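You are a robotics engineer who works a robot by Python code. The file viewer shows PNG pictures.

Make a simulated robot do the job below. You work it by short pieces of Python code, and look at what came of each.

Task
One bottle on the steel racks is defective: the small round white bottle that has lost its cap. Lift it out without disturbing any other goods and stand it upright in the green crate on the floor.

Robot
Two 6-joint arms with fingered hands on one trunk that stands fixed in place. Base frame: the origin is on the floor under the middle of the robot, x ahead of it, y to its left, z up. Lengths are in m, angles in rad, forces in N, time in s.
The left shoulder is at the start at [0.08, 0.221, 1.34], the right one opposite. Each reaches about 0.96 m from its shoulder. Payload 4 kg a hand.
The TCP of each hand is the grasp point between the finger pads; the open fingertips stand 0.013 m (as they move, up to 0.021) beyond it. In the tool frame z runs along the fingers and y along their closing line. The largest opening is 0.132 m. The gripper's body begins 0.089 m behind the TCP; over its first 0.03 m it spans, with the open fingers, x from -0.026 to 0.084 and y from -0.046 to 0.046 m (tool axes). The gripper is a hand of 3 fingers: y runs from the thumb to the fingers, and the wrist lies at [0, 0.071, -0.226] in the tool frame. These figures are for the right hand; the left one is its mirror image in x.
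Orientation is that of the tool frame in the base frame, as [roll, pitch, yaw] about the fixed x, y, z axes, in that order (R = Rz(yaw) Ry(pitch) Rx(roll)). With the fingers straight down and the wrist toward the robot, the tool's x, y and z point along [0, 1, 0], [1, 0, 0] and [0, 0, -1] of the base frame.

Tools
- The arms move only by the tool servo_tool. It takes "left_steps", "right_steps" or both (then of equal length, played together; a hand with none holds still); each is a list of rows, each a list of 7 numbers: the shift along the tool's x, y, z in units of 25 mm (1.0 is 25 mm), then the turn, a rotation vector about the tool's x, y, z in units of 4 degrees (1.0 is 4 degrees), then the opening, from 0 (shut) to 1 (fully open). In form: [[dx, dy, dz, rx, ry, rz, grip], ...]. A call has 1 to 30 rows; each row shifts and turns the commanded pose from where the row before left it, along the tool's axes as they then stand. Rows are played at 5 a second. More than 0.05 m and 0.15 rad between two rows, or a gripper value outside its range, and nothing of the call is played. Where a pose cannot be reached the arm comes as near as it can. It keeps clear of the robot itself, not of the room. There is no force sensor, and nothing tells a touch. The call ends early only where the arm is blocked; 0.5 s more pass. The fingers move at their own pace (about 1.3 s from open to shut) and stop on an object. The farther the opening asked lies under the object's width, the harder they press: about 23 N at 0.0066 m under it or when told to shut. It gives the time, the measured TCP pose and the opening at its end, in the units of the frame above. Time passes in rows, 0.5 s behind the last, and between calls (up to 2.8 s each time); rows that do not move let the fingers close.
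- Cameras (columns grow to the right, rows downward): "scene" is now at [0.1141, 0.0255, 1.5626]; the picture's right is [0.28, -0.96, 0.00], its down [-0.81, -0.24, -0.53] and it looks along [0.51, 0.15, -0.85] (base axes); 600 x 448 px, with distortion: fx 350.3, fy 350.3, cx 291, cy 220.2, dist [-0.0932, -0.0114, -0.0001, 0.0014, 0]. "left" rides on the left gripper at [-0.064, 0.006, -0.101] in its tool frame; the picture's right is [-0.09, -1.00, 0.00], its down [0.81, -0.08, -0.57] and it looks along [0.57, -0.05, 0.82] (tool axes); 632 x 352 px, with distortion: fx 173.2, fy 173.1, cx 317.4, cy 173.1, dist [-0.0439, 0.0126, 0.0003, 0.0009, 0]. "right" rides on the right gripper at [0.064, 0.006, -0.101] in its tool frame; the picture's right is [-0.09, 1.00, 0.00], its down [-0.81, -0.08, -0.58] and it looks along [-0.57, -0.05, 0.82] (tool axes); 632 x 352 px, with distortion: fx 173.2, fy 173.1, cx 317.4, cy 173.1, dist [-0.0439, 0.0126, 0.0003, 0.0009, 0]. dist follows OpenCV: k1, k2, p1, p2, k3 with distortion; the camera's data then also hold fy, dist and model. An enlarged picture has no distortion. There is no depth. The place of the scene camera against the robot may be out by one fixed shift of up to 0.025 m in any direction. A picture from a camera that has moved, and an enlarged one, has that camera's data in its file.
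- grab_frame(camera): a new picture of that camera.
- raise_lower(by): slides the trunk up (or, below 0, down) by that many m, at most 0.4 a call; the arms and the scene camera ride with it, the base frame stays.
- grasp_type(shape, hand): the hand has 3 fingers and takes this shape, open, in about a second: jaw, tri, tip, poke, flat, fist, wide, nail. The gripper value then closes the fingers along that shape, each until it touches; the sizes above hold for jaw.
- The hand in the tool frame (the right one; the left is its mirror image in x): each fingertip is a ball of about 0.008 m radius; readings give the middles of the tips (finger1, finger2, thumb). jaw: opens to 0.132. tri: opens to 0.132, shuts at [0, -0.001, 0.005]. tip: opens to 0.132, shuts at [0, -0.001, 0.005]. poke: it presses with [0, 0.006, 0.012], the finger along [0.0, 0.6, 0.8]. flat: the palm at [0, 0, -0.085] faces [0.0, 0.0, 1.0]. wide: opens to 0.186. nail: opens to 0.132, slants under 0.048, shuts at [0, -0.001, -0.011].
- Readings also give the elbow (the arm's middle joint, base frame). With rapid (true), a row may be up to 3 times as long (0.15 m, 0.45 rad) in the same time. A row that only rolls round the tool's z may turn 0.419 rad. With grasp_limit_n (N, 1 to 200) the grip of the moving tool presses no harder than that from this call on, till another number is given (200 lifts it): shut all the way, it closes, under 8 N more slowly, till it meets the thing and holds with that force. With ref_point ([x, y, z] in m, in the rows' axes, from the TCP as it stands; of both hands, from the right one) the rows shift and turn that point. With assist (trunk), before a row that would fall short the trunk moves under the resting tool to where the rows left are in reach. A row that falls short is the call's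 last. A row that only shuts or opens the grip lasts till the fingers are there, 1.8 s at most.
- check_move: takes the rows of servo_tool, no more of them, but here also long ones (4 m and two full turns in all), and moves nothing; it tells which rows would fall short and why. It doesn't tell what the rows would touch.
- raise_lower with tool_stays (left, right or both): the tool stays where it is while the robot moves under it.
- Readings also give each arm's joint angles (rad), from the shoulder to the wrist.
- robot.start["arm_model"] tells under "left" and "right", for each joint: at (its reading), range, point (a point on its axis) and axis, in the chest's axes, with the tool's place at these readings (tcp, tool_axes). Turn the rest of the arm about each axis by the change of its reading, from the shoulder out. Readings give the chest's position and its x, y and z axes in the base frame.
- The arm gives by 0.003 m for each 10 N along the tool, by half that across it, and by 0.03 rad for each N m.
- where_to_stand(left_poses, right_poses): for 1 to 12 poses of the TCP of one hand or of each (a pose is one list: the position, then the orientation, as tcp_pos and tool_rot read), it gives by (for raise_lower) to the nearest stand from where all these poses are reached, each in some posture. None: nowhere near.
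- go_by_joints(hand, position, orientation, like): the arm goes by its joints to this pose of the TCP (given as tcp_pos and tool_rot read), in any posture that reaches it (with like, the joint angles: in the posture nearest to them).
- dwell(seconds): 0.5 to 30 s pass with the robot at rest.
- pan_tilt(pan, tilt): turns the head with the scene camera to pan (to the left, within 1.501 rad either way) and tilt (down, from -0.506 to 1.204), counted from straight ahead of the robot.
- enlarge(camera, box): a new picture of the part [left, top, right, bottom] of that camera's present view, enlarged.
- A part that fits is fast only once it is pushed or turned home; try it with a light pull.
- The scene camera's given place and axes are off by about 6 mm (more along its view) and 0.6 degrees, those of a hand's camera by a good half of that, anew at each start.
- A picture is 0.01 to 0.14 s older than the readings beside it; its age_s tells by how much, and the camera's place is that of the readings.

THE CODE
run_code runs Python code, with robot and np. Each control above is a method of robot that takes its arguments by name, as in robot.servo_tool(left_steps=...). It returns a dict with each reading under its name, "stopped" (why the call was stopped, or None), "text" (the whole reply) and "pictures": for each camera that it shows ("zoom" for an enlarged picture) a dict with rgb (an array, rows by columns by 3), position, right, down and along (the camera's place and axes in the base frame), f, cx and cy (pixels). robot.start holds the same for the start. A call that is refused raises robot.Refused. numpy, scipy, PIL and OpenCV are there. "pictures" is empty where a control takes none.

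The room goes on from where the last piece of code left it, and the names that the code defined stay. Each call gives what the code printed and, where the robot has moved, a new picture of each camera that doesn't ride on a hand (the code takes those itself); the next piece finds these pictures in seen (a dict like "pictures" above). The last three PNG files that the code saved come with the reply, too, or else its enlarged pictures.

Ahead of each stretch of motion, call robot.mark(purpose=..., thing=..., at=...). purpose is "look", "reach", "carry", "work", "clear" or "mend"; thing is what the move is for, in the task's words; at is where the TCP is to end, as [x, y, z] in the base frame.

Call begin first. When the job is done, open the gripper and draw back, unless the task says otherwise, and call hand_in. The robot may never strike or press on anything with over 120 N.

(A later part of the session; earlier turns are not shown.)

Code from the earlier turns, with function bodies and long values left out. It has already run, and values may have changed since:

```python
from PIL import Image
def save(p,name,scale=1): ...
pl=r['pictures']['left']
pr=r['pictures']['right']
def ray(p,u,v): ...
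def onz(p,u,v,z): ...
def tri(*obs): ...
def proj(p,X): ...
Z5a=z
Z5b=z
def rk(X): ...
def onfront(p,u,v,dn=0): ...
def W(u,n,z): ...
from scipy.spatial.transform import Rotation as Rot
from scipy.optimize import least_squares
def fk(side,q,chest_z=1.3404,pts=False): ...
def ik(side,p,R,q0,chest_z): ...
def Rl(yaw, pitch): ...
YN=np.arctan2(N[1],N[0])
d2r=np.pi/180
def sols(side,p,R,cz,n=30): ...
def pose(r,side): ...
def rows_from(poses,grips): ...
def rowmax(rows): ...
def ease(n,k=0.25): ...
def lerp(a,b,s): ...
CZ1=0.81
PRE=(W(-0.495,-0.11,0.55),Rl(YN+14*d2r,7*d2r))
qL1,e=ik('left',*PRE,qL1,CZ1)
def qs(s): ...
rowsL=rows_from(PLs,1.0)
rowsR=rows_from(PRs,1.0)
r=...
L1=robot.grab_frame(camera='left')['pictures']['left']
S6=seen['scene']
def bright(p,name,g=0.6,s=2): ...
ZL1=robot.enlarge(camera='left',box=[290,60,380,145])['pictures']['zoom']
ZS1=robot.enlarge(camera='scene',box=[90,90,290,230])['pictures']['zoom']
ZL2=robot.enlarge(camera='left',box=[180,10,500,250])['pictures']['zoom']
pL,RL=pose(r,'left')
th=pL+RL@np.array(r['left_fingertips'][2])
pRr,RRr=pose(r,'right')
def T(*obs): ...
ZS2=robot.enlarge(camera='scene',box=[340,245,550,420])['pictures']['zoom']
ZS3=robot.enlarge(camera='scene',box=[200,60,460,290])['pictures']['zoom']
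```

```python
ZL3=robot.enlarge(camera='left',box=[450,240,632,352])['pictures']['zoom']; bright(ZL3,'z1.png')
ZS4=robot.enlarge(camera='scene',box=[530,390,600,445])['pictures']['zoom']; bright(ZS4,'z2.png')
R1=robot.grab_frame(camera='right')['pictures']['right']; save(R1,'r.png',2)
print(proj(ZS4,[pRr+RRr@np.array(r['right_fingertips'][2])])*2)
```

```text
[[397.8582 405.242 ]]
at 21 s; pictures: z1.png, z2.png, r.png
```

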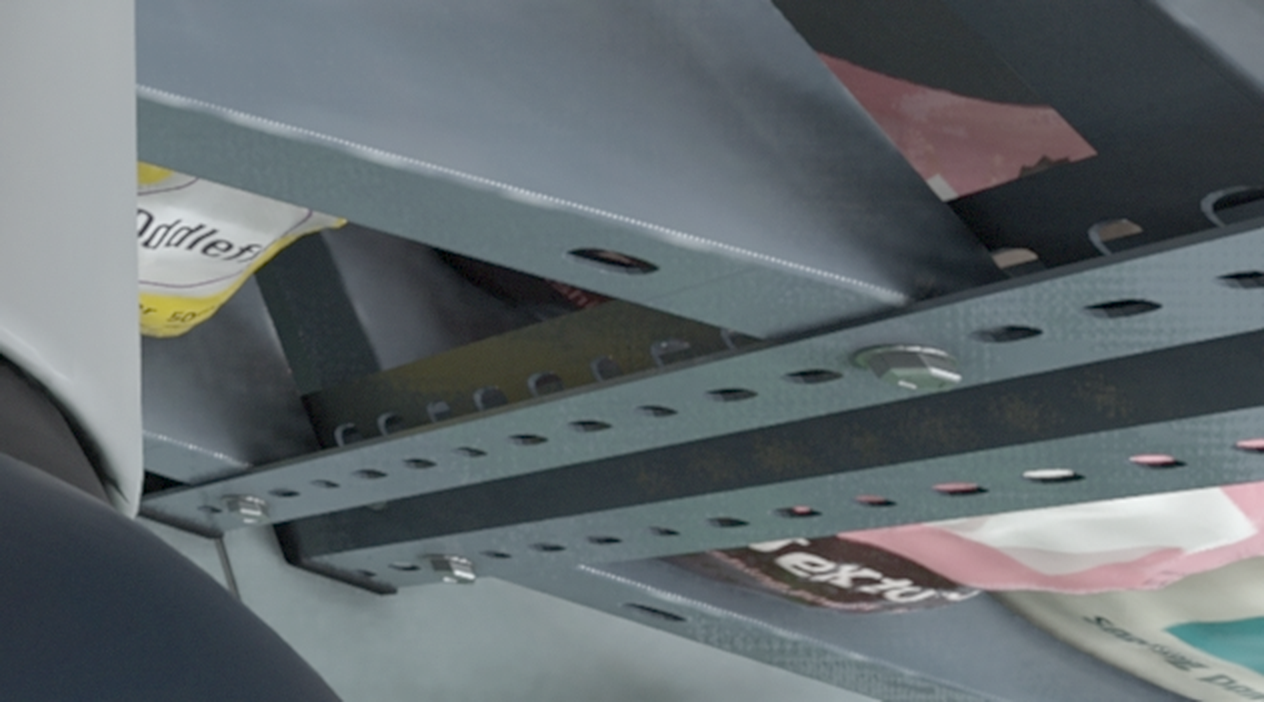

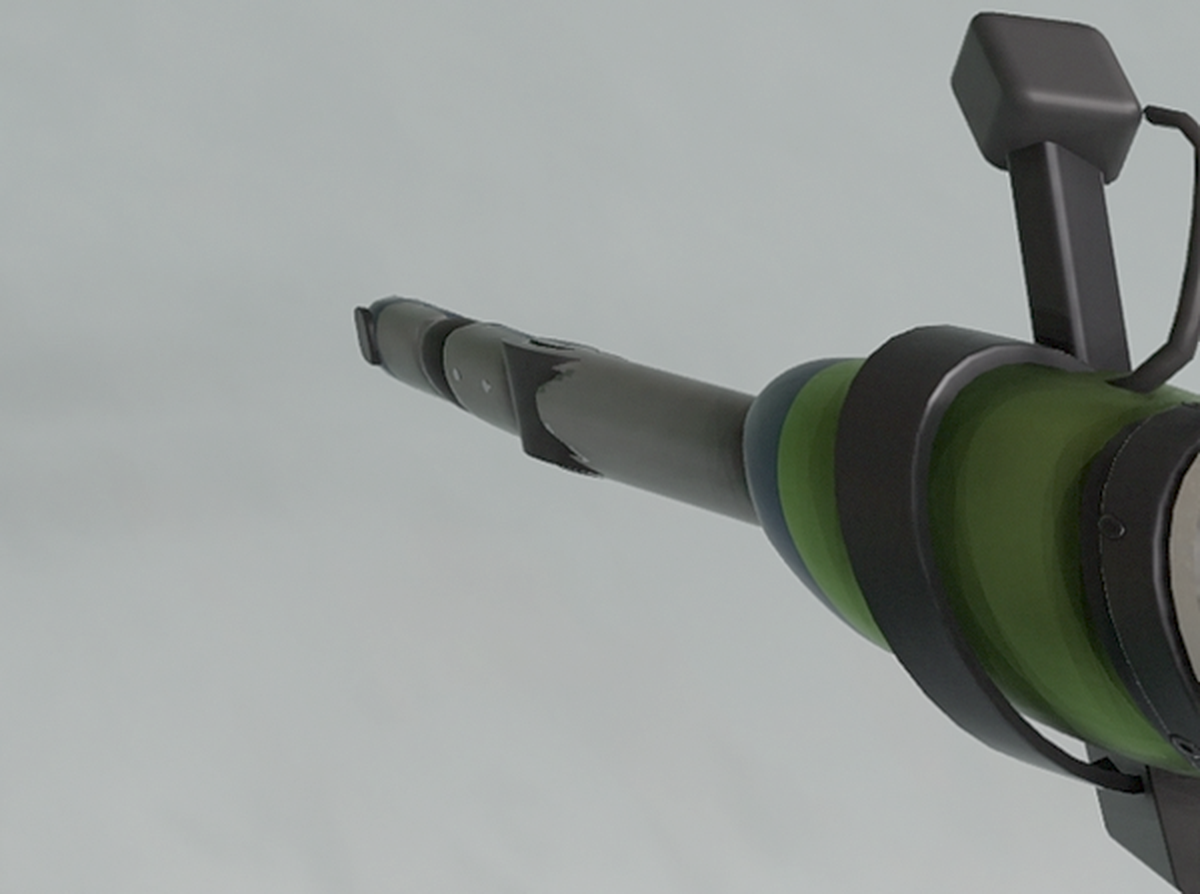

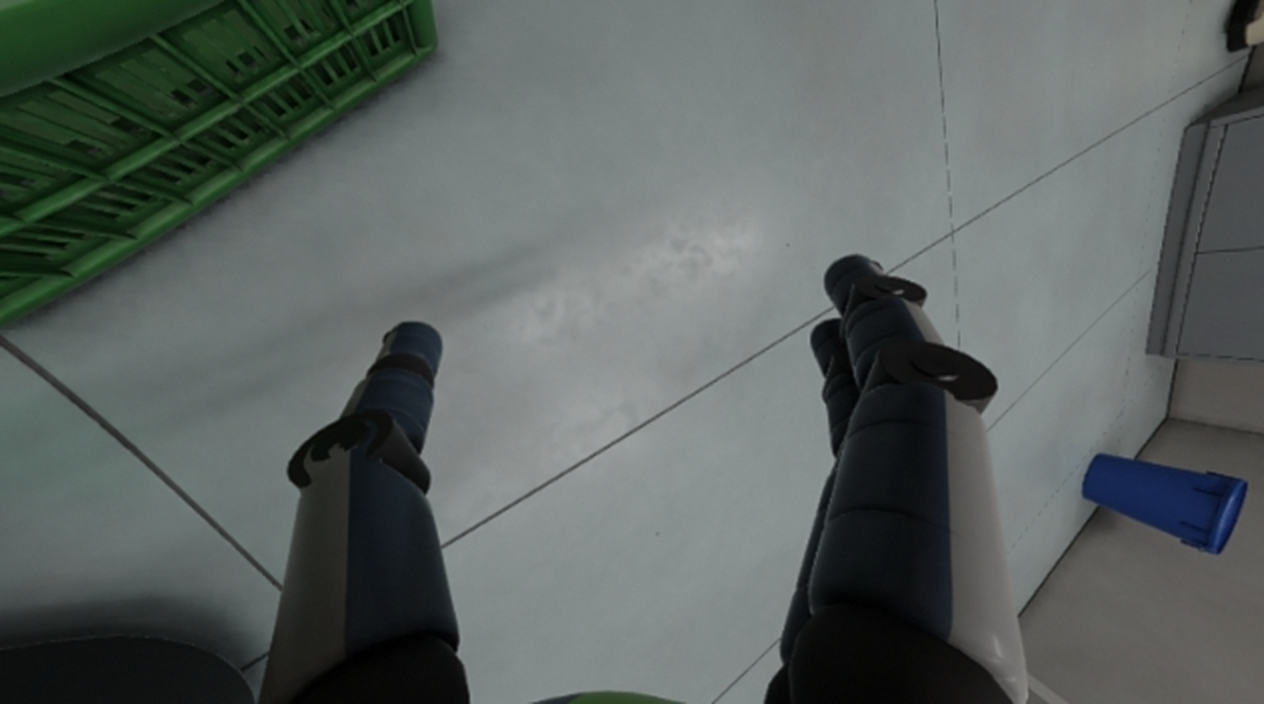

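```python
def cor(p,x):
    A=np.stack([p['right'],p['down'],p['along']],1); u_,_,v_=np.linalg.svd(A); A=u_@v_
    q=dict(p); q['position']=np.array(p['position'])+A@x[:3]; B=A@Rot.from_rotvec(x[3:]).as_matrix()
    q['right'],q['down'],q['along']=B.T; return q
G={'s':0,'l':1,'r':2}
F={
'slot':[('s',Z5a,821,530),('s',ZS3,686,603),('l',ZL3,613,261),('l',pl,293,174)],
'bolt1':[('s',Z5a,932,537),('s',ZS3,785,607),('l',ZL3,912,370),('l',pl,213,104)],
'bolt0':[('s',Z5a,885,699),('s',ZS3,730,804),('l',ZL3,246,509)],
'bolt0b':[('s',Z5a,987,692),('s',ZS3,817,799),('l',ZL3,455,569),('l',pl,332,58)],
'slot2':[('s',Z5a,881,217),('s',ZS3,771,160)],
'barcode':[('l',ZL1,656,553),('s',ZS1,773,325)],
'oTL':[('l',ZL2,825,386),('s',ZS1,942,420),('s',Z5a,368,336)],
'oTR':[('l',ZL2,942,392),('s',ZS1,1084,393),('s',Z5a,467,309)],
'oBL':[('l',ZL2,742,553),('s',ZS1,968,636)],
'foot':[('s',Z5a,905,728),('s',ZS3,745,838),('l',ZL3,218,538),('l',pl,411,120)],
'crA':[('s',Z5b,668,110),('s',ZS2,668,50),('r',pr,1049,78)],
'crB':[('s',Z5b,926,512),('s',ZS2,1013,447),('r',pr,890,264)],
'crC':[('s',ZS2,425,712),('r',pr,690,165)],
'crD':[('s',Z5b,192,294),('s',ZS2,156,224)],
'holeA':[('s',ZS2,579,249),('r',pr,915,107)],
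'holeB':[('s',Z5b,308,395),('s',ZS2,324,345)],
}
known=[(th,('s',ZS1,852,545)),(pRr+RRr@np.array(r['right_fingertips'][2]),('s',ZS4,402,335)),(th,('l',ZL2,846,478))]
names=list(F); X0=np.array([tri(*[(p,u/2,v/2) for g,p,u,v in F[k]])[0] for k in names])
def res(x):
    C=x[:18].reshape(3,6); X=x[18:].reshape(-1,3); out=[]
    def e(Xp,g,p,u,v,s=None):
        q=cor(p,C[G[g]]); o,d=ray(q,u/2,v/2); w=Xp-o; w/=np.linalg.norm(w)
        sg=s or (0.0015 if g=='s' else (0.006 if 'dist' in p else 0.003))
        return np.cross(w,d)/sg
    for k,Xp in zip(names,X):
        for ob in F[k]: out+=list(e(Xp,*ob))
    for Xp,ob in known: out+=list(e(Xp,*ob,s=0.003 if ob[0]=='s' else 0.015))
    out+=list(C[0]/[.015,.015,.015,.008,.008,.008])+list(C[1]/[.003,.003,.004,.005,.005,.005])+list(C[2]/[.003,.003,.004,.005,.005,.005])
    out.append((X[names.index('foot')][2]-0.002)/0.002)
    return np.array(out)
s=least_squares(res,np.r_[np.zeros(18),X0.ravel()],loss='soft_l1')
C=s.x[:18].reshape(3,6);print(C, np.abs(s.fun).max(), np.sqrt((s.fun**2).mean()))
XF=dict(zip(names,s.x[18:].reshape(-1,3)))
for k in names: print(k,XF[k],rk(XF[k]))
cS=lambda p:cor(p,C[0]); cL=lambda p:cor(p,C[1]); cR=lambda p:cor(p,C[2])
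nf=rk(XF['slot'])[1]
print('shelf1 top',rk(onfront(cS(ZS3),686/2,583/2,nf)),rk(onfront(cL(ZL3),650/2,228/2,nf)),rk(onfront(cL(ZL2),250,290,nf)),'shelf2 lip',rk(onfront(cS(ZS3),700/2,195/2,nf)),rk(onfront(cS(ZS3),100/2,208/2,nf)))
```

```text
[[-0.0016  0.0116 -0.0034 -0.0025 -0.0065  0.0018]
 [-0.0003 -0.0004 -0.0069  0.0019 -0.0046  0.0042]
 [ 0.0014  0.0011  0.0008 -0.0012  0.0026 -0.0007]] 8.25912481091339 1.0779205600432007
slot [0.6874 0.3768 0.3255] [-0.1118 -0.0134  0.3255]
bolt1 [0.7357 0.3216 0.3221] [-0.0387 -0.0183  0.3221]
bolt0 [0.7361 0.3219 0.0598] [-0.0385 -0.0178  0.0598]
bolt0b [0.7894 0.2669 0.0673] [ 0.038  -0.0192  0.0673]
slot2 [0.6873 0.378  0.6776] [-0.1127 -0.0126  0.6776]
barcode [0.6077 0.8757 0.3881] [-0.5204  0.2837  0.3881]
oTL [0.5138 0.6102 0.514 ] [-0.3995  0.0294  0.514 ]
oTR [0.5692 0.5814 0.5133] [-0.34    0.0481  0.5133]
oBL [0.5089 0.6067 0.3926] [-0.4005  0.0235  0.3926]
foot [0.7529 0.3064 0.0021] [-0.0157 -0.017   0.0021]
crA [0.9296 0.0745 0.1629] [ 0.2731 -0.0564  0.1629]
crB [ 0.793  -0.185   0.1672] [ 0.3596 -0.3367  0.1672]
crC [ 0.4186 -0.0043  0.2317] [-0.0331 -0.473   0.2317]
crD [0.5744 0.2507 0.1772] [-0.1028 -0.1824  0.1772]
holeA [0.8381 0.0494 0.0395] [ 0.226  -0.1388  0.0395]
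holeB [0.5727 0.1331 0.1828] [-0.021  -0.2669  0.1828]
shelf1 top [-0.1151 -0.0134  0.347 ] [-0.1201 -0.0134  0.3464] [-0.5527 -0.0134  0.3449] shelf2 lip [-0.1486 -0.0134  0.6585] [-0.4747 -0.0134  0.66  ]
at 21 s; pictures: none, as the robot has not moved
```

```python
F.pop('holeB');F.pop('crC');F.pop('holeA')
names=list(F); X0=np.array([XF[k] for k in names])
s=least_squares(res,np.r_[np.zeros(18),X0.ravel()],loss='soft_l1')
C=s.x[:18].reshape(3,6);print(C, np.abs(s.fun).max(), np.sqrt((s.fun**2).mean()))
XF=dict(zip(names,s.x[18:].reshape(-1,3)))
i=0
for k in names:
    m=len(F[k]); print(k,XF[k],rk(XF[k]),np.linalg.norm(s.fun[i:i+3*m].reshape(-1,3),axis=1).round(1)); i+=3*m
print(np.linalg.norm(s.fun[i:i+9].reshape(-1,3),axis=1))
nf=rk(XF['slot'])[1]
print('shelf1 top',rk(onfront(cS(ZS3),686/2,583/2,nf)),rk(onfront(cL(ZL3),650/2,228/2,nf)),rk(onfront(cL(ZL2),250,290,nf)),'shelf2 lip',rk(onfront(cS(ZS3),700/2,195/2,nf)),rk(onfront(cS(ZS3),100/2,208/2,nf)))
ZSH=0.346
print('front base',rk(onz(cL(ZL1),595/2,645/2,ZSH)),rk(onz(cS(ZS1),745/2,392/2,ZSH)))
# crate
for zz in (0.15,0.16,0.17,0.18):
    c4=[onz(cS(ZS2),u/2,v/2,zz) for u,v in [(148,224),(668,42),(1022,447),(420,722)]]
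    print(zz,[c[:2] for c in c4],[np.linalg.norm(c4[i]-c4[i-1]).round(3) for i in range(4)])
print('floor corners',onz(cS(ZS2),122/2,358/2,0),onz(cS(ZS2),350/2,787/2,0),onz(cR(R1),440/2,50/2,0))
for zz in (0.0,0.01,0.02,0.03): print('inner',zz,onz(cS(ZS2),590/2,190/2,zz),onz(cS(ZS2),513/2,431/2,zz),onz(cR(pr),915/2,107/2,zz),onz(cS(ZS2),579/2,249/2,zz))
```

```text
[[ 0.0007  0.0131 -0.0054 -0.0011 -0.0084  0.0005]
 [-0.0003 -0.0002 -0.0072  0.0026 -0.0049  0.0034]
 [ 0.0007 -0.0001 -0.0009  0.0005  0.0018  0.0005]] 5.842056965851081 0.7408962332924616
slot [0.6882 0.3767 0.3252] [-0.1111 -0.0128  0.3252] [0.2 0.2 0.1 0.3]
bolt1 [0.7367 0.3215 0.3219] [-0.0379 -0.0177  0.3219] [0.3 0.4 0.3 0.3]
bolt0 [0.737  0.322  0.0595] [-0.038  -0.0171  0.0595] [0.  0.3 0.4]
bolt0b [0.7904 0.2669 0.0671] [ 0.0387 -0.0184  0.0671] [0.2 0.4 0.5 0.4]
slot2 [0.6875 0.3772 0.6784] [-0.112  -0.013   0.6784] [0.1 0. ]
barcode [0.6071 0.8756 0.3888] [-0.5208  0.2832  0.3888] [0.2 0.2]
oTL [0.5137 0.6101 0.5142] [-0.3995  0.0292  0.5142] [0.2 0.5 0.4]
oTR [0.5693 0.5814 0.5134] [-0.3398  0.0482  0.5134] [0.7 0.4 0.9]
oBL [0.5091 0.6068 0.3925] [-0.4004  0.0237  0.3925] [0.3 0.4]
foot [0.7537 0.3065 0.0021] [-0.0153 -0.0163  0.0021] [0.2 0.4 0.8 8.1]
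crA [0.9314 0.0747 0.1624] [ 0.2742 -0.055   0.1624] [0.1 0.1 0.3]
crB [ 0.7954 -0.1857  0.1657] [ 0.3618 -0.3355  0.1657] [0.2 0.  0.4]
crD [0.5757 0.2504 0.1757] [-0.1017 -0.1818  0.1757] [0.4 0.3]
[0.4642 0.8581 0.5694]
shelf1 top [-0.1142 -0.0128  0.3467] [-0.1194 -0.0128  0.3461] [-0.5529 -0.0128  0.344 ] shelf2 lip [-0.1475 -0.0128  0.6586] [-0.4749 -0.0128  0.6598]
front base [-0.5378  0.2814  0.346 ] [-0.5441  0.2807  0.346 ]
0.15 [array([0.5867, 0.2595]), array([0.95  , 0.0777]), array([ 0.8114, -0.1938]), array([ 0.4464, -0.0134])] [np.float64(0.307), np.float64(0.406), np.float64(0.305), np.float64(0.407)]
0.16 [array([0.5811, 0.2572]), array([0.9404, 0.0775]), array([ 0.8034, -0.191 ]), array([ 0.4424, -0.0126])] [np.float64(0.303), np.float64(0.402), np.float64(0.301), np.float64(0.403)]
0.17 [array([0.5756, 0.2549]), array([0.9308, 0.0773]), array([ 0.7954, -0.1881]), array([ 0.4385, -0.0118])] [np.float64(0.3), np.float64(0.397), np.float64(0.298), np.float64(0.398)]
0.18 [array([0.5701, 0.2527]), array([0.9212, 0.077 ]), array([ 0.7873, -0.1853]), array([ 0.4345, -0.011 ])] [np.float64(0.296), np.float64(0.393), np.float64(0.295), np.float64(0.394)]
floor corners [0.5707 0.2446 0.    ] [ 0.4463 -0.0128  0.    ] [ 0.7952 -0.1792  0.    ]
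inner 0.0 [0.9209 0.0653 0.    ] [0.7093 0.0191 0.    ] [ 0.8656  0.0493 -0.    ] [0.8686 0.0489 0.    ]
inner 0.01 [0.913  0.0653 0.01  ] [0.7033 0.0195 0.01  ] [0.8588 0.0498 0.01  ] [0.8612 0.0489 0.01  ]
inner 0.02 [0.905  0.0652 0.02  ] [0.6974 0.0199 0.02  ] [0.852  0.0503 0.02  ] [0.8538 0.049  0.02  ]
inner 0.03 [0.8971 0.0651 0.03  ] [0.6915 0.0202 0.03  ] [0.8452 0.0509 0.03  ] [0.8463 0.0491 0.03  ]
at 21 s; pictures: none, as the robot has not moved
```

```python
def profile(p,pairs,c):
    for nm,a,b in pairs:
        o,d1=ray(p,a[0]/2,a[1]/2);_,d2=ray(p,b[0]/2,b[1]/2); d=d1+d2;d/=np.linalg.norm(d)
        t=((c[:2]-o[:2])@d[:2])/(d[:2]@d[:2]); X=o+t*d
        print(nm,rk(X),'h',round(X[2]-ZSH,4),'dia',round(2*t*np.tan(np.arccos(d1@d2)/2),4))
pairs1=[('necktop',(632,82),(703,90)),('neckbot',(623,145),(695,152)),('bulge',(552,240),(734,260)),('waist',(550,343),(706,360)),('bodytop',(522,415),(711,435)),('base',(507,580),(683,600))]
B=W(-0.541,0.311,ZSH); profile(cL(ZL1),pairs1,B)
profile(cS(ZS1),[('waist',(659,207),(766,194)),('body',(660,262),(791,247)),('base',(686,362),(806,347))],B)
print('orange left shoulder',tri((cL(ZL2),790/2,272/2),(cS(ZS1),868/2,292/2)),rk(tri((cL(ZL2),790/2,272/2),(cS(ZS1),868/2,292/2))[0]),'purple',rk(onz(cL(ZL2),394/2,430/2,ZSH)),'back edge',rk(onz(cL(ZL1),200/2,415/2,ZSH)))
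CZ=0.751
for nm,p_,R_ in [('a',W(-0.55,0.0,0.475),Rl(YN+13*d2r,18*d2r)),('b',W(-0.53,0.2,0.47),Rl(YN+13*d2r,26*d2r)),('grasp',W(-0.543,0.316,0.457),Rl(YN+13*d2r,30*d2r)),('out',W(-0.49,-0.05,0.48),Rl(YN+8*d2r,26*d2r)),('crate',np.array([0.725,0.012,0.126]),Rl(-0.40,30*d2r)),('crate2',np.array([0.725,0.012,0.126]),Rl(-0.1,30*d2r))]:
    q,e=ik('left',p_,R_,qL1,CZ); P,A=fk('left',q,CZ,True)[2:]; print(nm,q,round(e,4),'elbow',rk(P[3]),'wrist',rk(P[5]),P[5],A[5])
```

```text
necktop [-0.5462  0.3103  0.5345] h 0.1885 dia 0.0231
neckbot [-0.5459  0.3103  0.5164] h 0.1704 dia 0.024
bulge [-0.5463  0.3103  0.4847] h 0.1387 dia 0.0635
waist [-0.5462  0.3103  0.4501] h 0.1041 dia 0.057
bodytop [-0.5464  0.3103  0.4228] h 0.0768 dia 0.0715
base [-0.5451  0.3105  0.354 ] h 0.008 dia 0.0725
waist [-0.5459  0.3098  0.4514] h 0.1054 dia 0.0574
body [-0.5452  0.31    0.4176] h 0.0716 dia 0.0718
base [-0.5459  0.3098  0.3509] h 0.0049 dia 0.0689
orange left shoulder (array([0.5209, 0.6581, 0.5523]), [0.0012369336150080748, 0.0012369336150080924]) [-0.4284  0.0683  0.5523] purple [-0.7046  0.1124  0.346 ] back edge [-0.7656  0.4182  0.346 ]
a [ 1.1886  0.0448  0.      2.139   0.9499 -1.2047  1.0225] 0.0 elbow [-0.4527 -0.5022  0.3786] wrist [-0.5707 -0.225   0.5447] [0.213  0.5509 0.5447] [ 0.3643 -0.6517  0.6653]
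b [ 1.0092  0.5524  0.      1.4726  0.8119 -1.0782  1.1099] 0.0 elbow [-0.4818 -0.3292  0.4524] wrist [-0.5533 -0.0135  0.5689] [0.3746 0.6884 0.5689] [ 0.4119 -0.6363  0.6522]
grasp [ 0.9902  0.9795  0.      0.6867  0.9507 -0.8788  0.8558] 0.0 elbow [-0.4985 -0.2272  0.5744] wrist [-0.568   0.1097  0.5698] [0.4512 0.786  0.5698] [ 0.4421 -0.3842  0.8105]
out [ 1.1179 -0.0185  0.      2.3296  0.8858 -1.389   1.2226] 0.0 elbow [-0.4414 -0.5232  0.3758] wrist [-0.5318 -0.2606  0.5789] [0.2153 0.4982 0.5789] [ 0.3394 -0.747   0.5717]
crate [-0.1363  0.5362  0.      0.4872  1.4691 -0.924  -0.0467] 0.0 elbow [-0.2525 -0.4174  0.4487] wrist [-0.0353 -0.2528  0.2388] [0.5726 0.1532 0.2388] [ 0.4979 -0.1716  0.8501]
crate2 [-0.2544  0.3979  0.      0.725   1.5352 -0.5633  0.1345] 0.0 elbow [-0.2757 -0.4615  0.4207] wrist [-0.0238 -0.3138  0.2388] [0.5376 0.1019 0.2388] [ 0.4085 -0.1441  0.9013]
at 21 s; pictures: none, as the robot has not moved
```

```python
from scipy.interpolate import PchipInterpolator, CubicSpline
def par(p_,R_):
    z=R_[:,2]; return np.r_[p_,np.arctan2(z[1],z[0]),-np.arcsin(z[2])]
def spline_path(start,wps,n,k=0.25,wrot=0.25):
    # start: measured pose; wps: rows of x,y,z,yaw,pitch
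    P=np.array([par(*start)]+list(wps)); w=np.array([1,1,1,wrot,wrot])
    t=np.r_[0,np.cumsum(np.linalg.norm(np.diff(P,axis=0)*w,axis=1))]; f=PchipInterpolator(t/t[-1],P)
    E=Rot.from_matrix(Rl(*P[0,3:]).T@start[1]).as_rotvec(); out=[]
    for s in ease(n,k):
        v=f(s); out.append((v[:3],Rl(v[3],v[4])@Rot.from_rotvec(E*(1-s)).as_matrix()))
    return out
def wp(u,n,z,yaw,pitch): return np.r_[W(u,n,z),YN+yaw*d2r,pitch*d2r]
def show(path,q,cz):
    for p_,R_ in path:
        q,e=ik('left',p_,R_,q,cz); P=fk('left',q,cz,True)[2]
        print(rk(p_).round(3),'thumb',rk(p_+R_@[0,-.075,0]).round(3),'fing',rk(p_+R_@[0,.075,0]).round(3),'wrist',rk(P[5]).round(3),'q3',q[3].round(2),round(e,4))
goal=wp(-0.527,0.195,0.478,13,28)
robot.mark(purpose="reach", thing="small round white bottle without cap", at=goal[:3].tolist())
r=robot.raise_lower(by=-0.057); print(r['text'])
path=spline_path(pose(r,'left'),[wp(-0.540,-0.03,0.486,13,14),wp(-0.545,0.07,0.482,13,21),goal],12)
show(path,np.array(r['left_joint angles']),r['chest position'][2])
rows=rows_from(path,0.85); print(rowmax(rows)); print(robot.check_move(left_steps=rows)['text'])
```

```text
time: 22.7
left_tcp_pos: [0.3499, 0.5806, 0.4895]
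left_tool_rot: [3.118, 1.448, -2.133]
left_opening: 0.1319
left_shape: jaw
left_fingertips: [[-0.0119, 0.0739, 0.0055], [0.0125, 0.0745, 0.005], [-0.0009, -0.0753, 0.004]]
left_joint angles: [1.14, -0.356, 0.0, 2.428, 1.051, -0.977, 0.778]
left_elbow: [0.0384, 0.1385, 0.3878]
right_tcp_pos: [0.5964, -0.3381, 0.2463]
right_tool_rot: [2.657, -0.359, 0.661]
right_opening: 0.1318
right_shape: jaw
right_fingertips: [[0.0115, 0.0741, 0.0048], [-0.0118, 0.0735, 0.0049], [-0.0007, -0.0746, 0.0035]]
right_joint angles: [0.304, 0.194, 0.0, 1.703, 0.435, -1.847, 0.698]
right_elbow: [0.1856, -0.253, 0.3927]
trunk travel left (down, up): [-0.003, 0.837]
chest position: [0.0014, -0.0012, 0.751]
chest axes: [[1.0, 0.0, -0.0015], [0.0, 1.0, 0.0001], [0.0015, -0.0001, 1.0]]
head pan, tilt: [0.749, 0.848]
[-0.495 -0.107  0.49 ] thumb [-0.422 -0.089  0.489] fing [-0.567 -0.125  0.49 ] wrist [-0.509 -0.342  0.517] q3 2.42 0.0
[-0.5   -0.101  0.489] thumb [-0.428 -0.083  0.489] fing [-0.573 -0.119  0.489] wrist [-0.515 -0.335  0.52 ] q3 2.41 0.0
[-0.514 -0.082  0.488] thumb [-0.441 -0.064  0.488] fing [-0.587 -0.099  0.489] wrist [-0.531 -0.315  0.526] q3 2.36 0.0
[-0.529 -0.055  0.487] thumb [-0.456 -0.038  0.487] fing [-0.602 -0.072  0.487] wrist [-0.548 -0.286  0.534] q3 2.3 0.0
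[-0.541 -0.027  0.486] thumb [-0.468 -0.011  0.486] fing [-0.614 -0.044  0.486] wrist [-0.561 -0.256  0.541] q3 2.23 0.0
[-0.547  0.003  0.485] thumb [-0.474  0.02   0.484] fing [-0.62  -0.014  0.485] wrist [-0.567 -0.224  0.549] q3 2.15 0.0
[-0.547  0.036  0.483] thumb [-0.474  0.053  0.483] fing [-0.62   0.019  0.483] wrist [-0.568 -0.188  0.556] q3 2.06 0.0
[-0.545  0.069  0.482] thumb [-0.472  0.086  0.482] fing [-0.618  0.052  0.482] wrist [-0.567 -0.153  0.563] q3 1.96 0.0
[-0.543  0.101  0.481] thumb [-0.47   0.117  0.481] fing [-0.616  0.084  0.481] wrist [-0.565 -0.118  0.569] q3 1.86 0.0
[-0.539  0.133  0.48 ] thumb [-0.466  0.15   0.48 ] fing [-0.612  0.116  0.48 ] wrist [-0.562 -0.083  0.574] q3 1.75 0.0
[-0.534  0.164  0.479] thumb [-0.461  0.181  0.479] fing [-0.607  0.147  0.479] wrist [-0.557 -0.049  0.579] q3 1.63 0.0
[-0.529  0.187  0.478] thumb [-0.456  0.204  0.478] fing [-0.602  0.17   0.478] wrist [-0.553 -0.024  0.583] q3 1.54 0.0
[-0.527  0.195  0.478] thumb [-0.454  0.212  0.478] fing [-0.6    0.178  0.478] wrist [-0.551 -0.015  0.584] q3 1.5 0.0
(np.float64(0.03308319381404702), np.float64(0.04196221928726223))
every row is in reach
left fingertips at the last pose, as now bent (base frame): [[0.483, 0.864, 0.486], [0.477, 0.855, 0.464], [0.606, 0.78, 0.476]]
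at 23 s; pictures: scene
```

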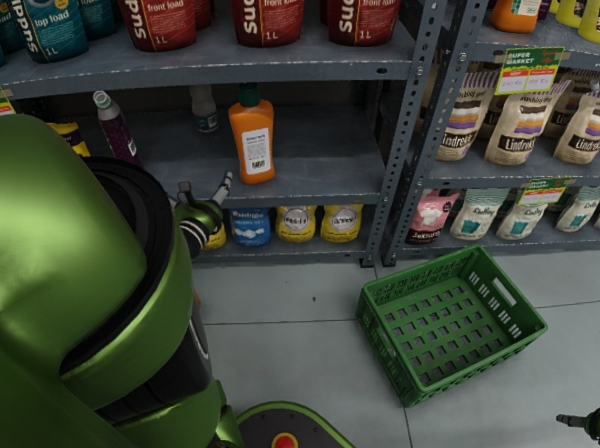

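```python
goal=wp(-0.528,0.20,0.466,13,26)
path=spline_path(pose(r,'left'),[wp(-0.542,-0.03,0.482,13,14),wp(-0.547,0.07,0.474,13,20),goal],12)
rows=rows_from(path,0.85)
robot.mark(purpose="reach", thing="small round white bottle without cap", at=goal[:3].tolist())
r=robot.servo_tool(left_steps=rows); print(r['text']); print(rk(r['left_tcp_pos']),par(*pose(r,'left'))-goal)
L2=robot.grab_frame(camera='left')['pictures']['left']; bright(L2,'l.png')
ZS5=robot.enlarge(camera='scene',box=[90,50,290,230])['pictures']['zoom']; bright(ZS5,'z2.png')
```

```text
time: 26.0
left_tcp_pos: [0.5432, 0.8207, 0.4649]
left_tool_rot: [-3.139, 1.12, -2.125]
left_opening: 0.1122
left_shape: jaw
left_fingertips: [[-0.0116, 0.0639, 0.0054], [0.0119, 0.0645, 0.0047], [-0.0001, -0.0643, 0.0035]]
left_joint angles: [1.005, 0.539, 0.0, 1.484, 0.812, -1.07, 1.108]
left_elbow: [0.2016, 0.4095, 0.4508]
right_tcp_pos: [0.5963, -0.3378, 0.2462]
right_tool_rot: [2.659, -0.359, 0.66]
right_opening: 0.1318
right_shape: jaw
right_fingertips: [[0.0115, 0.0741, 0.0048], [-0.0118, 0.0735, 0.0049], [-0.0007, -0.0746, 0.0035]]
right_joint angles: [0.304, 0.192, 0.0, 1.705, 0.435, -1.847, 0.698]
right_elbow: [0.1856, -0.253, 0.3927]
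left joints allow a turn about the tool's z of: [4.712, -1.222]
trunk travel left (down, up): [-0.003, 0.837]
chest position: [0.0016, 0.0013, 0.7517]
chest axes: [[1.0, 0.0, -0.0022], [0.0, 1.0, -0.001], [0.0022, 0.001, 1.0]]
head pan, tilt: [0.749, 0.848]
[-0.5273  0.1992  0.4649] [-0.0001 -0.001  -0.0011 -0.0002 -0.003 ]
at 26 s; pictures: scene, l.png, z2.png
```

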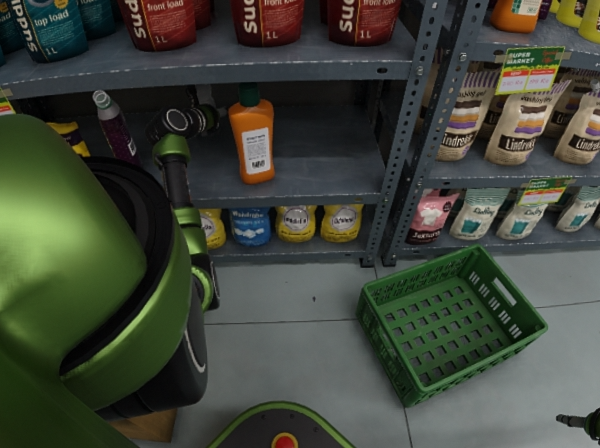

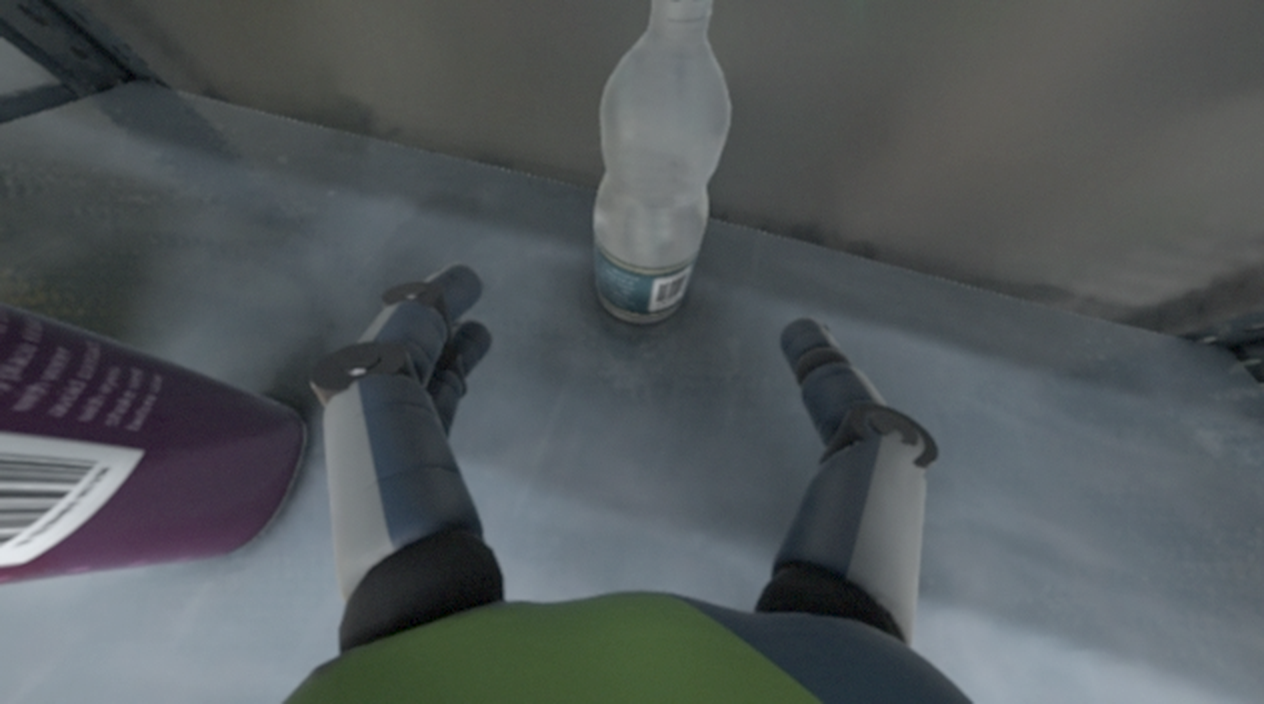

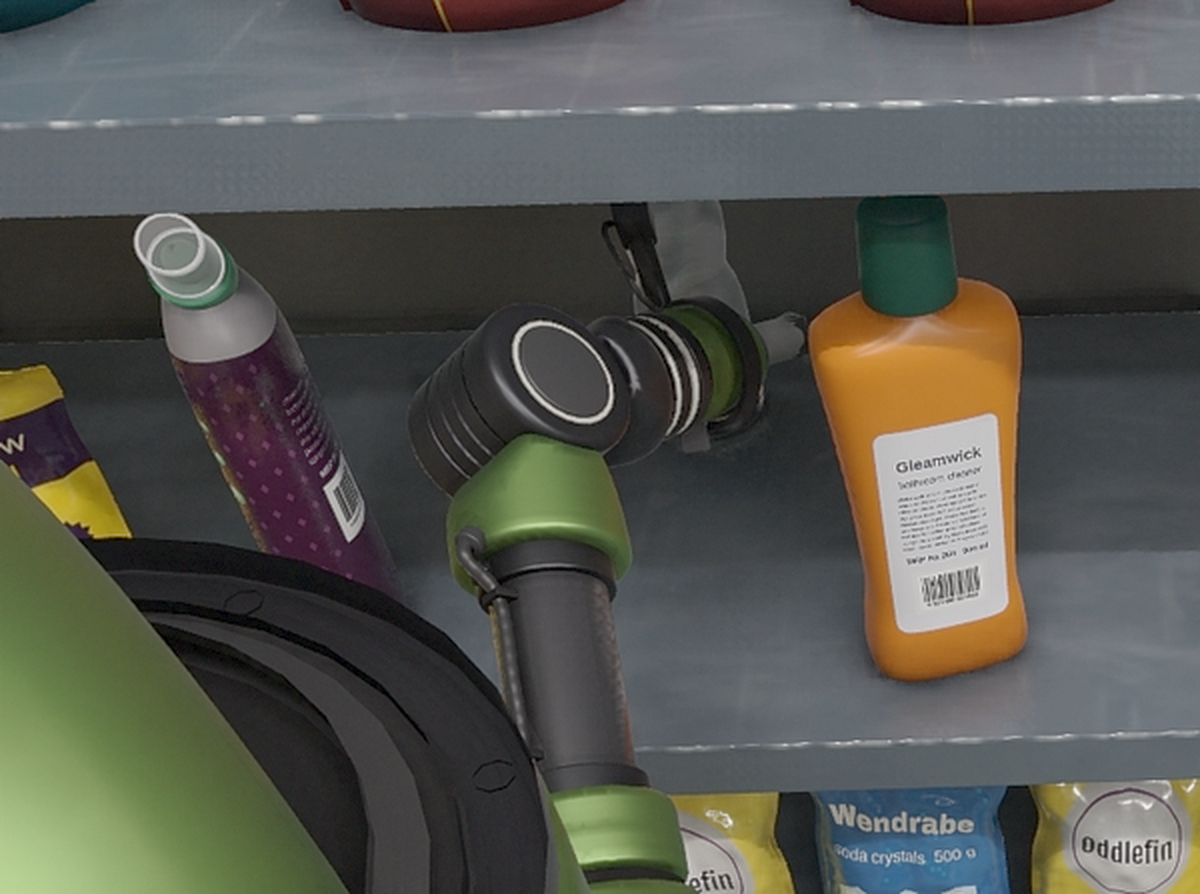

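```python
ZL4=robot.enlarge(camera='left',box=[250,0,410,175])['pictures']['zoom']; bright(ZL4,'z1.png')
pairs2=[('neckbot',(648,31),(708,38)),('bulge',(601,100),(731,112)),('waist',(606,172),(707,186)),('bodytop',(595,205),(709,222)),('base',(597,290),(686,300))]
B=W(-0.546,0.312,ZSH); profile(cL(L2),pairs2,B)
print('barcode',rk(tri((cL(L2),669/2,292/2),(cL(ZL1),656/2,553/2))[0]),'front',rk(onz(cL(L2),640/2,324/2,ZSH)))
print('waist',rk(tri((cL(L2),656.5/2,179/2),(cL(ZL1),628/2,351.5/2))[0]),'neck',rk(tri((cL(L2),678/2,34.5/2),(cL(ZL1),659/2,148.5/2))[0]))
```

```text
neckbot [-0.5443  0.3123  0.5138] h 0.1678 dia 0.0249
bulge [-0.545   0.3121  0.4861] h 0.1401 dia 0.0627
waist [-0.5444  0.3122  0.4468] h 0.1008 dia 0.0587
bodytop [-0.544   0.3123  0.4224] h 0.0764 dia 0.0732
base [-0.5428  0.3124  0.338 ] h -0.008 dia 0.0756
barcode [-0.5204  0.2807  0.3899] front [-0.5359  0.2787  0.346 ]
waist [-0.5442  0.3043  0.4522] neck [-0.5425  0.2925  0.5202]
at 26 s; pictures: z1.png
```

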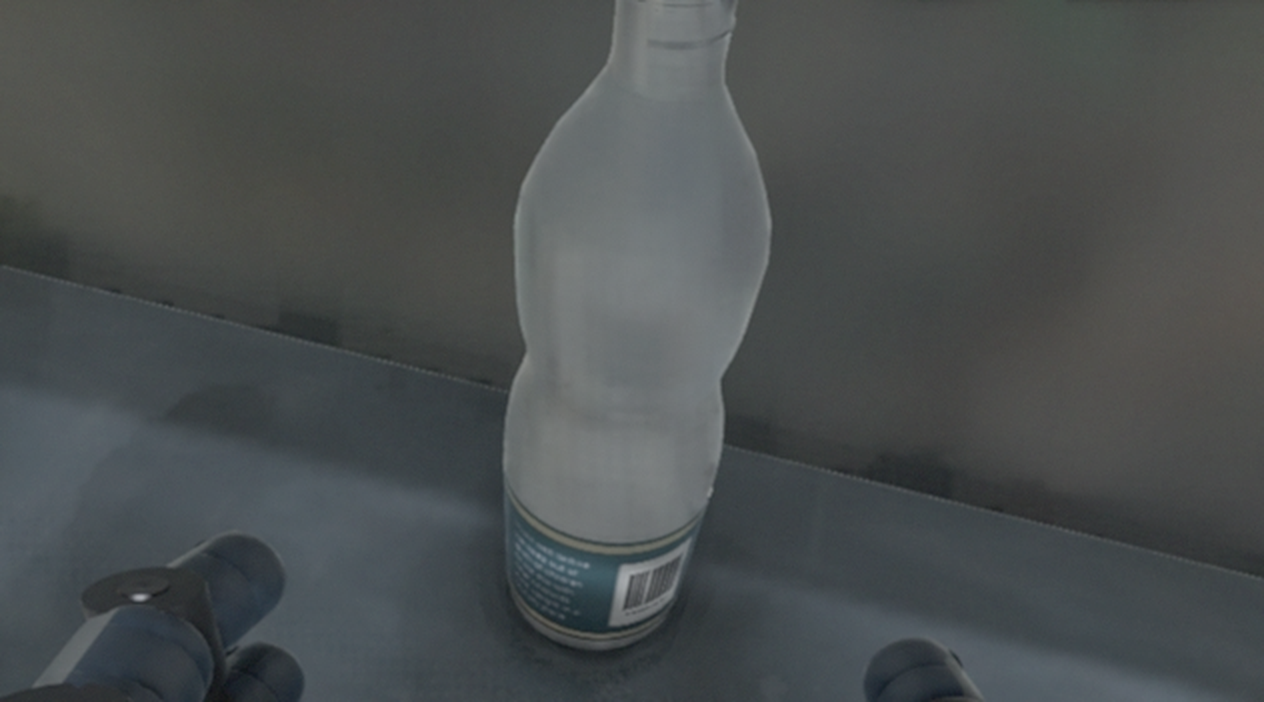

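```python
GR=wp(-0.5442,0.310,0.453,13,32)
path=spline_path(pose(r,'left'),[GR],8,k=0.35)
rows=rows_from(path,0.85)+[[0,0,0,0,0,0,0.85],[0,0,0,0,0,0,0.0]]
show(path,np.array(r['left_joint angles']),r['chest position'][2])
c=robot.check_move(left_steps=rows)['text']; print(c)
if 'every row is in reach' in c:
    robot.mark(purpose="reach", thing="small round white bottle without cap", at=GR[:3].tolist())
    r=robot.servo_tool(left_steps=rows); print(r['text']); print(rk(r['left_tcp_pos']),par(*pose(r,'left'))-GR)
    L3=robot.grab_frame(camera='left')['pictures']['left']; bright(L3,'l.png')
```

```text
[-0.527  0.199  0.465] thumb [-0.454  0.216  0.465] fing [-0.6    0.182  0.465] wrist [-0.551 -0.015  0.563] q3 1.47 0.0
[-0.528  0.204  0.464] thumb [-0.455  0.221  0.464] fing [-0.601  0.187  0.464] wrist [-0.551 -0.009  0.564] q3 1.45 0.0
[-0.53   0.218  0.463] thumb [-0.457  0.235  0.463] fing [-0.603  0.201  0.463] wrist [-0.554  0.006  0.565] q3 1.38 0.0
[-0.533  0.236  0.461] thumb [-0.46   0.253  0.461] fing [-0.606  0.219  0.461] wrist [-0.557  0.026  0.566] q3 1.28 0.0
[-0.536  0.255  0.459] thumb [-0.463  0.272  0.459] fing [-0.609  0.238  0.459] wrist [-0.56   0.046  0.568] q3 1.17 0.0
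[-0.539  0.273  0.457] thumb [-0.465  0.29   0.457] fing [-0.612  0.256  0.457] wrist [-0.564  0.067  0.57 ] q3 1.04 0.0
[-0.541  0.291  0.455] thumb [-0.468  0.308  0.455] fing [-0.614  0.274  0.455] wrist [-0.567  0.087  0.571] q3 0.9 0.0
[-0.543  0.305  0.454] thumb [-0.47   0.322  0.454] fing [-0.617  0.288  0.454] wrist [-0.569  0.102  0.572] q3 0.77 0.0
[-0.544  0.31   0.453] thumb [-0.471  0.327  0.453] fing [-0.617  0.293  0.453] wrist [-0.57   0.108  0.573] q3 0.71 0.0
every row is in reach
left fingertips at the last pose, as now bent (base frame): [[0.561, 0.954, 0.461], [0.554, 0.943, 0.44], [0.666, 0.879, 0.451]]
time: 30.9
left_tcp_pos: [0.6098, 0.9111, 0.4528]
left_tool_rot: [-3.134, 1.01, -2.122]
left_opening: 0.0522
left_shape: jaw
left_fingertips: [[-0.0124, 0.0319, 0.0047], [0.0118, 0.0375, 0.0049], [0.0006, -0.0339, 0.0036]]
left_joint angles: [0.995, 0.963, 0.0, 0.735, 0.918, -0.92, 0.92]
left_elbow: [0.2606, 0.4987, 0.5647]
right_tcp_pos: [0.5963, -0.3378, 0.2461]
right_tool_rot: [2.659, -0.359, 0.66]
right_opening: 0.1318
right_shape: jaw
right_fingertips: [[0.0115, 0.0741, 0.0048], [-0.0118, 0.0735, 0.0049], [-0.0007, -0.0746, 0.0035]]
right_joint angles: [0.304, 0.192, 0.0, 1.705, 0.435, -1.847, 0.698]
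right_elbow: [0.1856, -0.253, 0.3927]
left joints allow a turn about the tool's z of: [1.047, -1.222]
trunk travel left (down, up): [-0.003, 0.837]
chest position: [0.0018, 0.0015, 0.7517]
chest axes: [[1.0, -0.0001, -0.0025], [0.0001, 1.0, -0.0013], [0.0025, 0.0013, 1.0]]
head pan, tilt: [0.749, 0.848]
[-0.544   0.3103  0.4528] [ 0.0004  0.     -0.0002 -0.0032  0.0023]
at 31 s; pictures: scene, l.png
```

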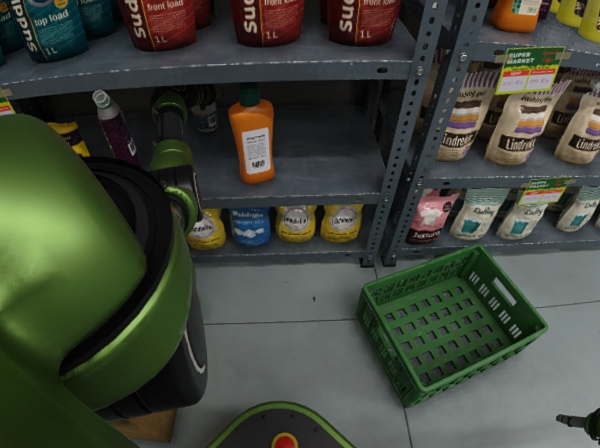

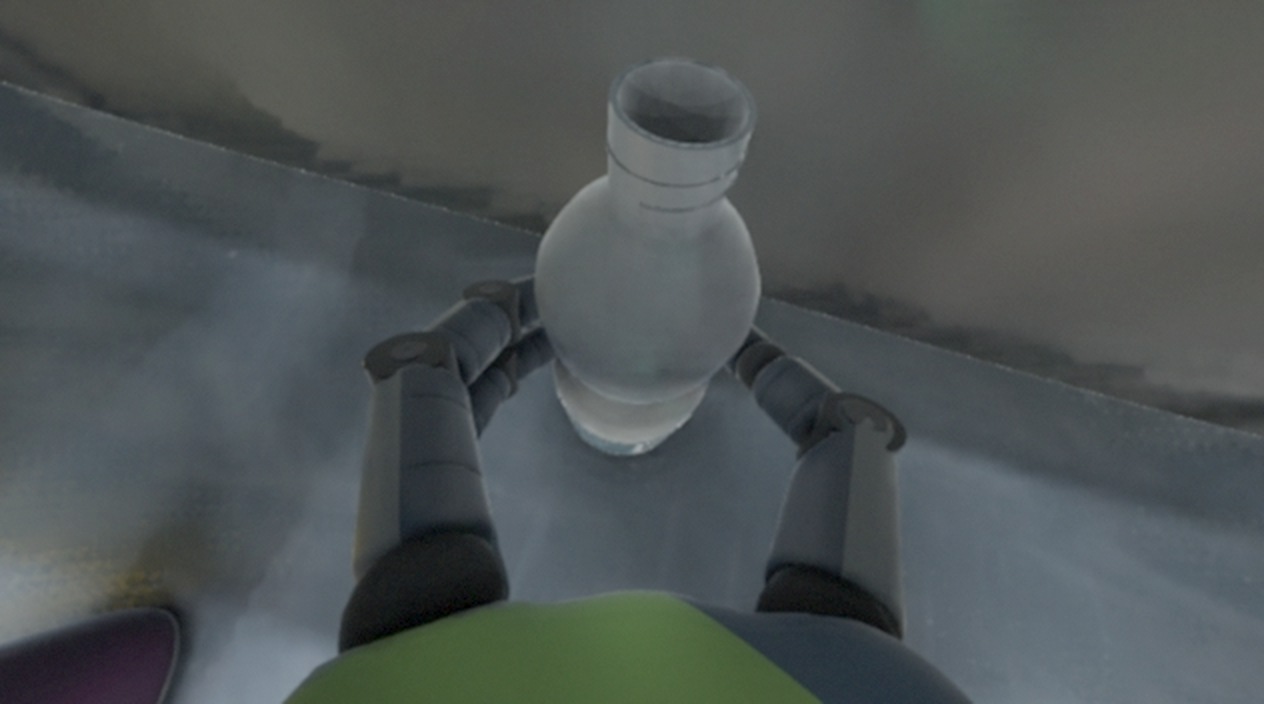

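```python
pG,RG=pose(r,'left')
top=onz(cL(L3),683/2,103/2,ZSH+0.1885); print('neck top',rk(top),'in tool',RG.T@(top-pG))
goal=wp(-0.485,-0.07,0.475,6,32)
path=spline_path(pose(r,'left'),[wp(-0.5435,0.304,0.467,13,31.5),wp(-0.540,0.25,0.470,13,29),wp(-0.537,0.13,0.470,13,29),wp(-0.533,0.02,0.472,12,31),goal],18,k=0.3)
show(path,np.array(r['left_joint angles']),r['chest position'][2])
rows=rows_from(path,0.0); print(rowmax(rows))
c=robot.check_move(left_steps=rows)['text']; print(c)
if 'every row is in reach' in c:
    robot.mark(purpose="carry", thing="small round white bottle without cap", at=goal[:3].tolist())
    r=robot.servo_tool(left_steps=rows); print(r['text']); print(rk(r['left_tcp_pos']),par(*pose(r,'left'))-goal)
    L4=robot.grab_frame(camera='left')['pictures']['left']; bright(L4,'l.png')
    ZS6=robot.enlarge(camera='scene',box=[90,60,330,280])['pictures']['zoom']; bright(ZS6,'z2.png',0.8)
```

```text
neck top [-0.5439  0.311   0.5345] in tool [-0.0695 -0.0006 -0.0429]
[-0.544  0.31   0.453] thumb [-0.471  0.327  0.453] fing [-0.617  0.293  0.452] wrist [-0.571  0.108  0.573] q3 0.7 0.0
[-0.544  0.309  0.458] thumb [-0.471  0.326  0.458] fing [-0.617  0.292  0.457] wrist [-0.57   0.106  0.577] q3 0.73 0.0
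[-0.543  0.304  0.467] thumb [-0.47   0.321  0.467] fing [-0.617  0.287  0.467] wrist [-0.569  0.1    0.585] q3 0.82 0.0
[-0.542  0.288  0.469] thumb [-0.469  0.305  0.469] fing [-0.615  0.271  0.469] wrist [-0.568  0.083  0.583] q3 0.95 0.0
[-0.541  0.262  0.47 ] thumb [-0.468  0.279  0.47 ] fing [-0.614  0.245  0.47 ] wrist [-0.565  0.054  0.58 ] q3 1.14 0.0
[-0.539  0.233  0.47 ] thumb [-0.466  0.25   0.47 ] fing [-0.612  0.216  0.47 ] wrist [-0.564  0.025  0.579] q3 1.3 0.0
[-0.539  0.204  0.47 ] thumb [-0.465  0.221  0.47 ] fing [-0.612  0.187  0.47 ] wrist [-0.563 -0.004  0.579] q3 1.43 0.0
[-0.538  0.175  0.47 ] thumb [-0.465  0.192  0.47 ] fing [-0.611  0.158  0.47 ] wrist [-0.563 -0.033  0.579] q3 1.56 0.0
[-0.537  0.146  0.47 ] thumb [-0.464  0.163  0.47 ] fing [-0.61   0.129  0.47 ] wrist [-0.562 -0.062  0.579] q3 1.67 0.0
[-0.537  0.117  0.47 ] thumb [-0.464  0.134  0.47 ] fing [-0.61   0.101  0.47 ] wrist [-0.562 -0.091  0.579] q3 1.78 0.0
[-0.538  0.088  0.47 ] thumb [-0.465  0.104  0.471] fing [-0.611  0.071  0.47 ] wrist [-0.563 -0.12   0.581] q3 1.88 0.0
[-0.539  0.058  0.471] thumb [-0.466  0.074  0.471] fing [-0.612  0.042  0.471] wrist [-0.565 -0.148  0.584] q3 1.98 0.0
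[-0.536  0.03   0.472] thumb [-0.463  0.046  0.472] fing [-0.609  0.014  0.472] wrist [-0.564 -0.174  0.587] q3 2.06 0.0
[-0.527  0.005  0.472] thumb [-0.454  0.02   0.472] fing [-0.601 -0.01   0.472] wrist [-0.558 -0.198  0.589] q3 2.14 0.0
[-0.517 -0.019  0.473] thumb [-0.443 -0.006  0.473] fing [-0.591 -0.033  0.473] wrist [-0.552 -0.221  0.591] q3 2.22 0.0
[-0.506 -0.041  0.474] thumb [-0.432 -0.029  0.474] fing [-0.58  -0.052  0.474] wrist [-0.547 -0.241  0.593] q3 2.28 0.0
[-0.495 -0.057  0.474] thumb [-0.421 -0.047  0.474] fing [-0.57  -0.066  0.474] wrist [-0.541 -0.256  0.594] q3 2.33 0.0
[-0.488 -0.067  0.475] thumb [-0.413 -0.058  0.475] fing [-0.562 -0.075  0.475] wrist [-0.537 -0.265  0.594] q3 2.36 0.0
[-0.485 -0.07   0.475] thumb [-0.41  -0.062  0.475] fing [-0.56  -0.078  0.475] wrist [-0.535 -0.268  0.595] q3 2.37 0.0
(np.float64(0.029934602060993146), np.float64(0.027888994148045493))
every row is in reach
left fingertips at the last pose, as now bent (base frame): [[0.364, 0.628, 0.483], [0.352, 0.622, 0.463], [0.411, 0.581, 0.474]]
time: 34.9
left_tcp_pos: [0.381, 0.6006, 0.4756]
left_tool_rot: [3.133, 1.011, -2.259]
left_opening: 0.0488
left_shape: jaw
left_fingertips: [[-0.0115, 0.0309, 0.0053], [0.0122, 0.0326, 0.0059], [-0.0005, -0.0307, 0.0032]]
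left_joint angles: [1.141, -0.002, 0.0, 2.375, 0.899, -1.539, 1.311]
left_elbow: [0.098, 0.2563, 0.3767]
right_tcp_pos: [0.5963, -0.3378, 0.246]
right_tool_rot: [2.659, -0.359, 0.66]
right_opening: 0.1318
right_shape: jaw
right_fingertips: [[0.0115, 0.0741, 0.0048], [-0.0118, 0.0735, 0.0049], [-0.0007, -0.0746, 0.0035]]
right_joint angles: [0.304, 0.192, 0.0, 1.703, 0.435, -1.845, 0.698]
right_elbow: [0.1856, -0.253, 0.3927]
left joints allow a turn about the tool's z of: [0.698, -1.396]
trunk travel left (down, up): [-0.003, 0.837]
chest position: [0.0014, 0.0011, 0.7517]
chest axes: [[1.0, 0.0, -0.002], [0.0, 1.0, -0.0008], [0.002, 0.0008, 1.0]]
head pan, tilt: [0.749, 0.848]
[-0.4868 -0.0712  0.4756] [-0.0021  0.0005  0.0006  0.001   0.0013]
at 35 s; pictures: scene, l.png, z2.png
```

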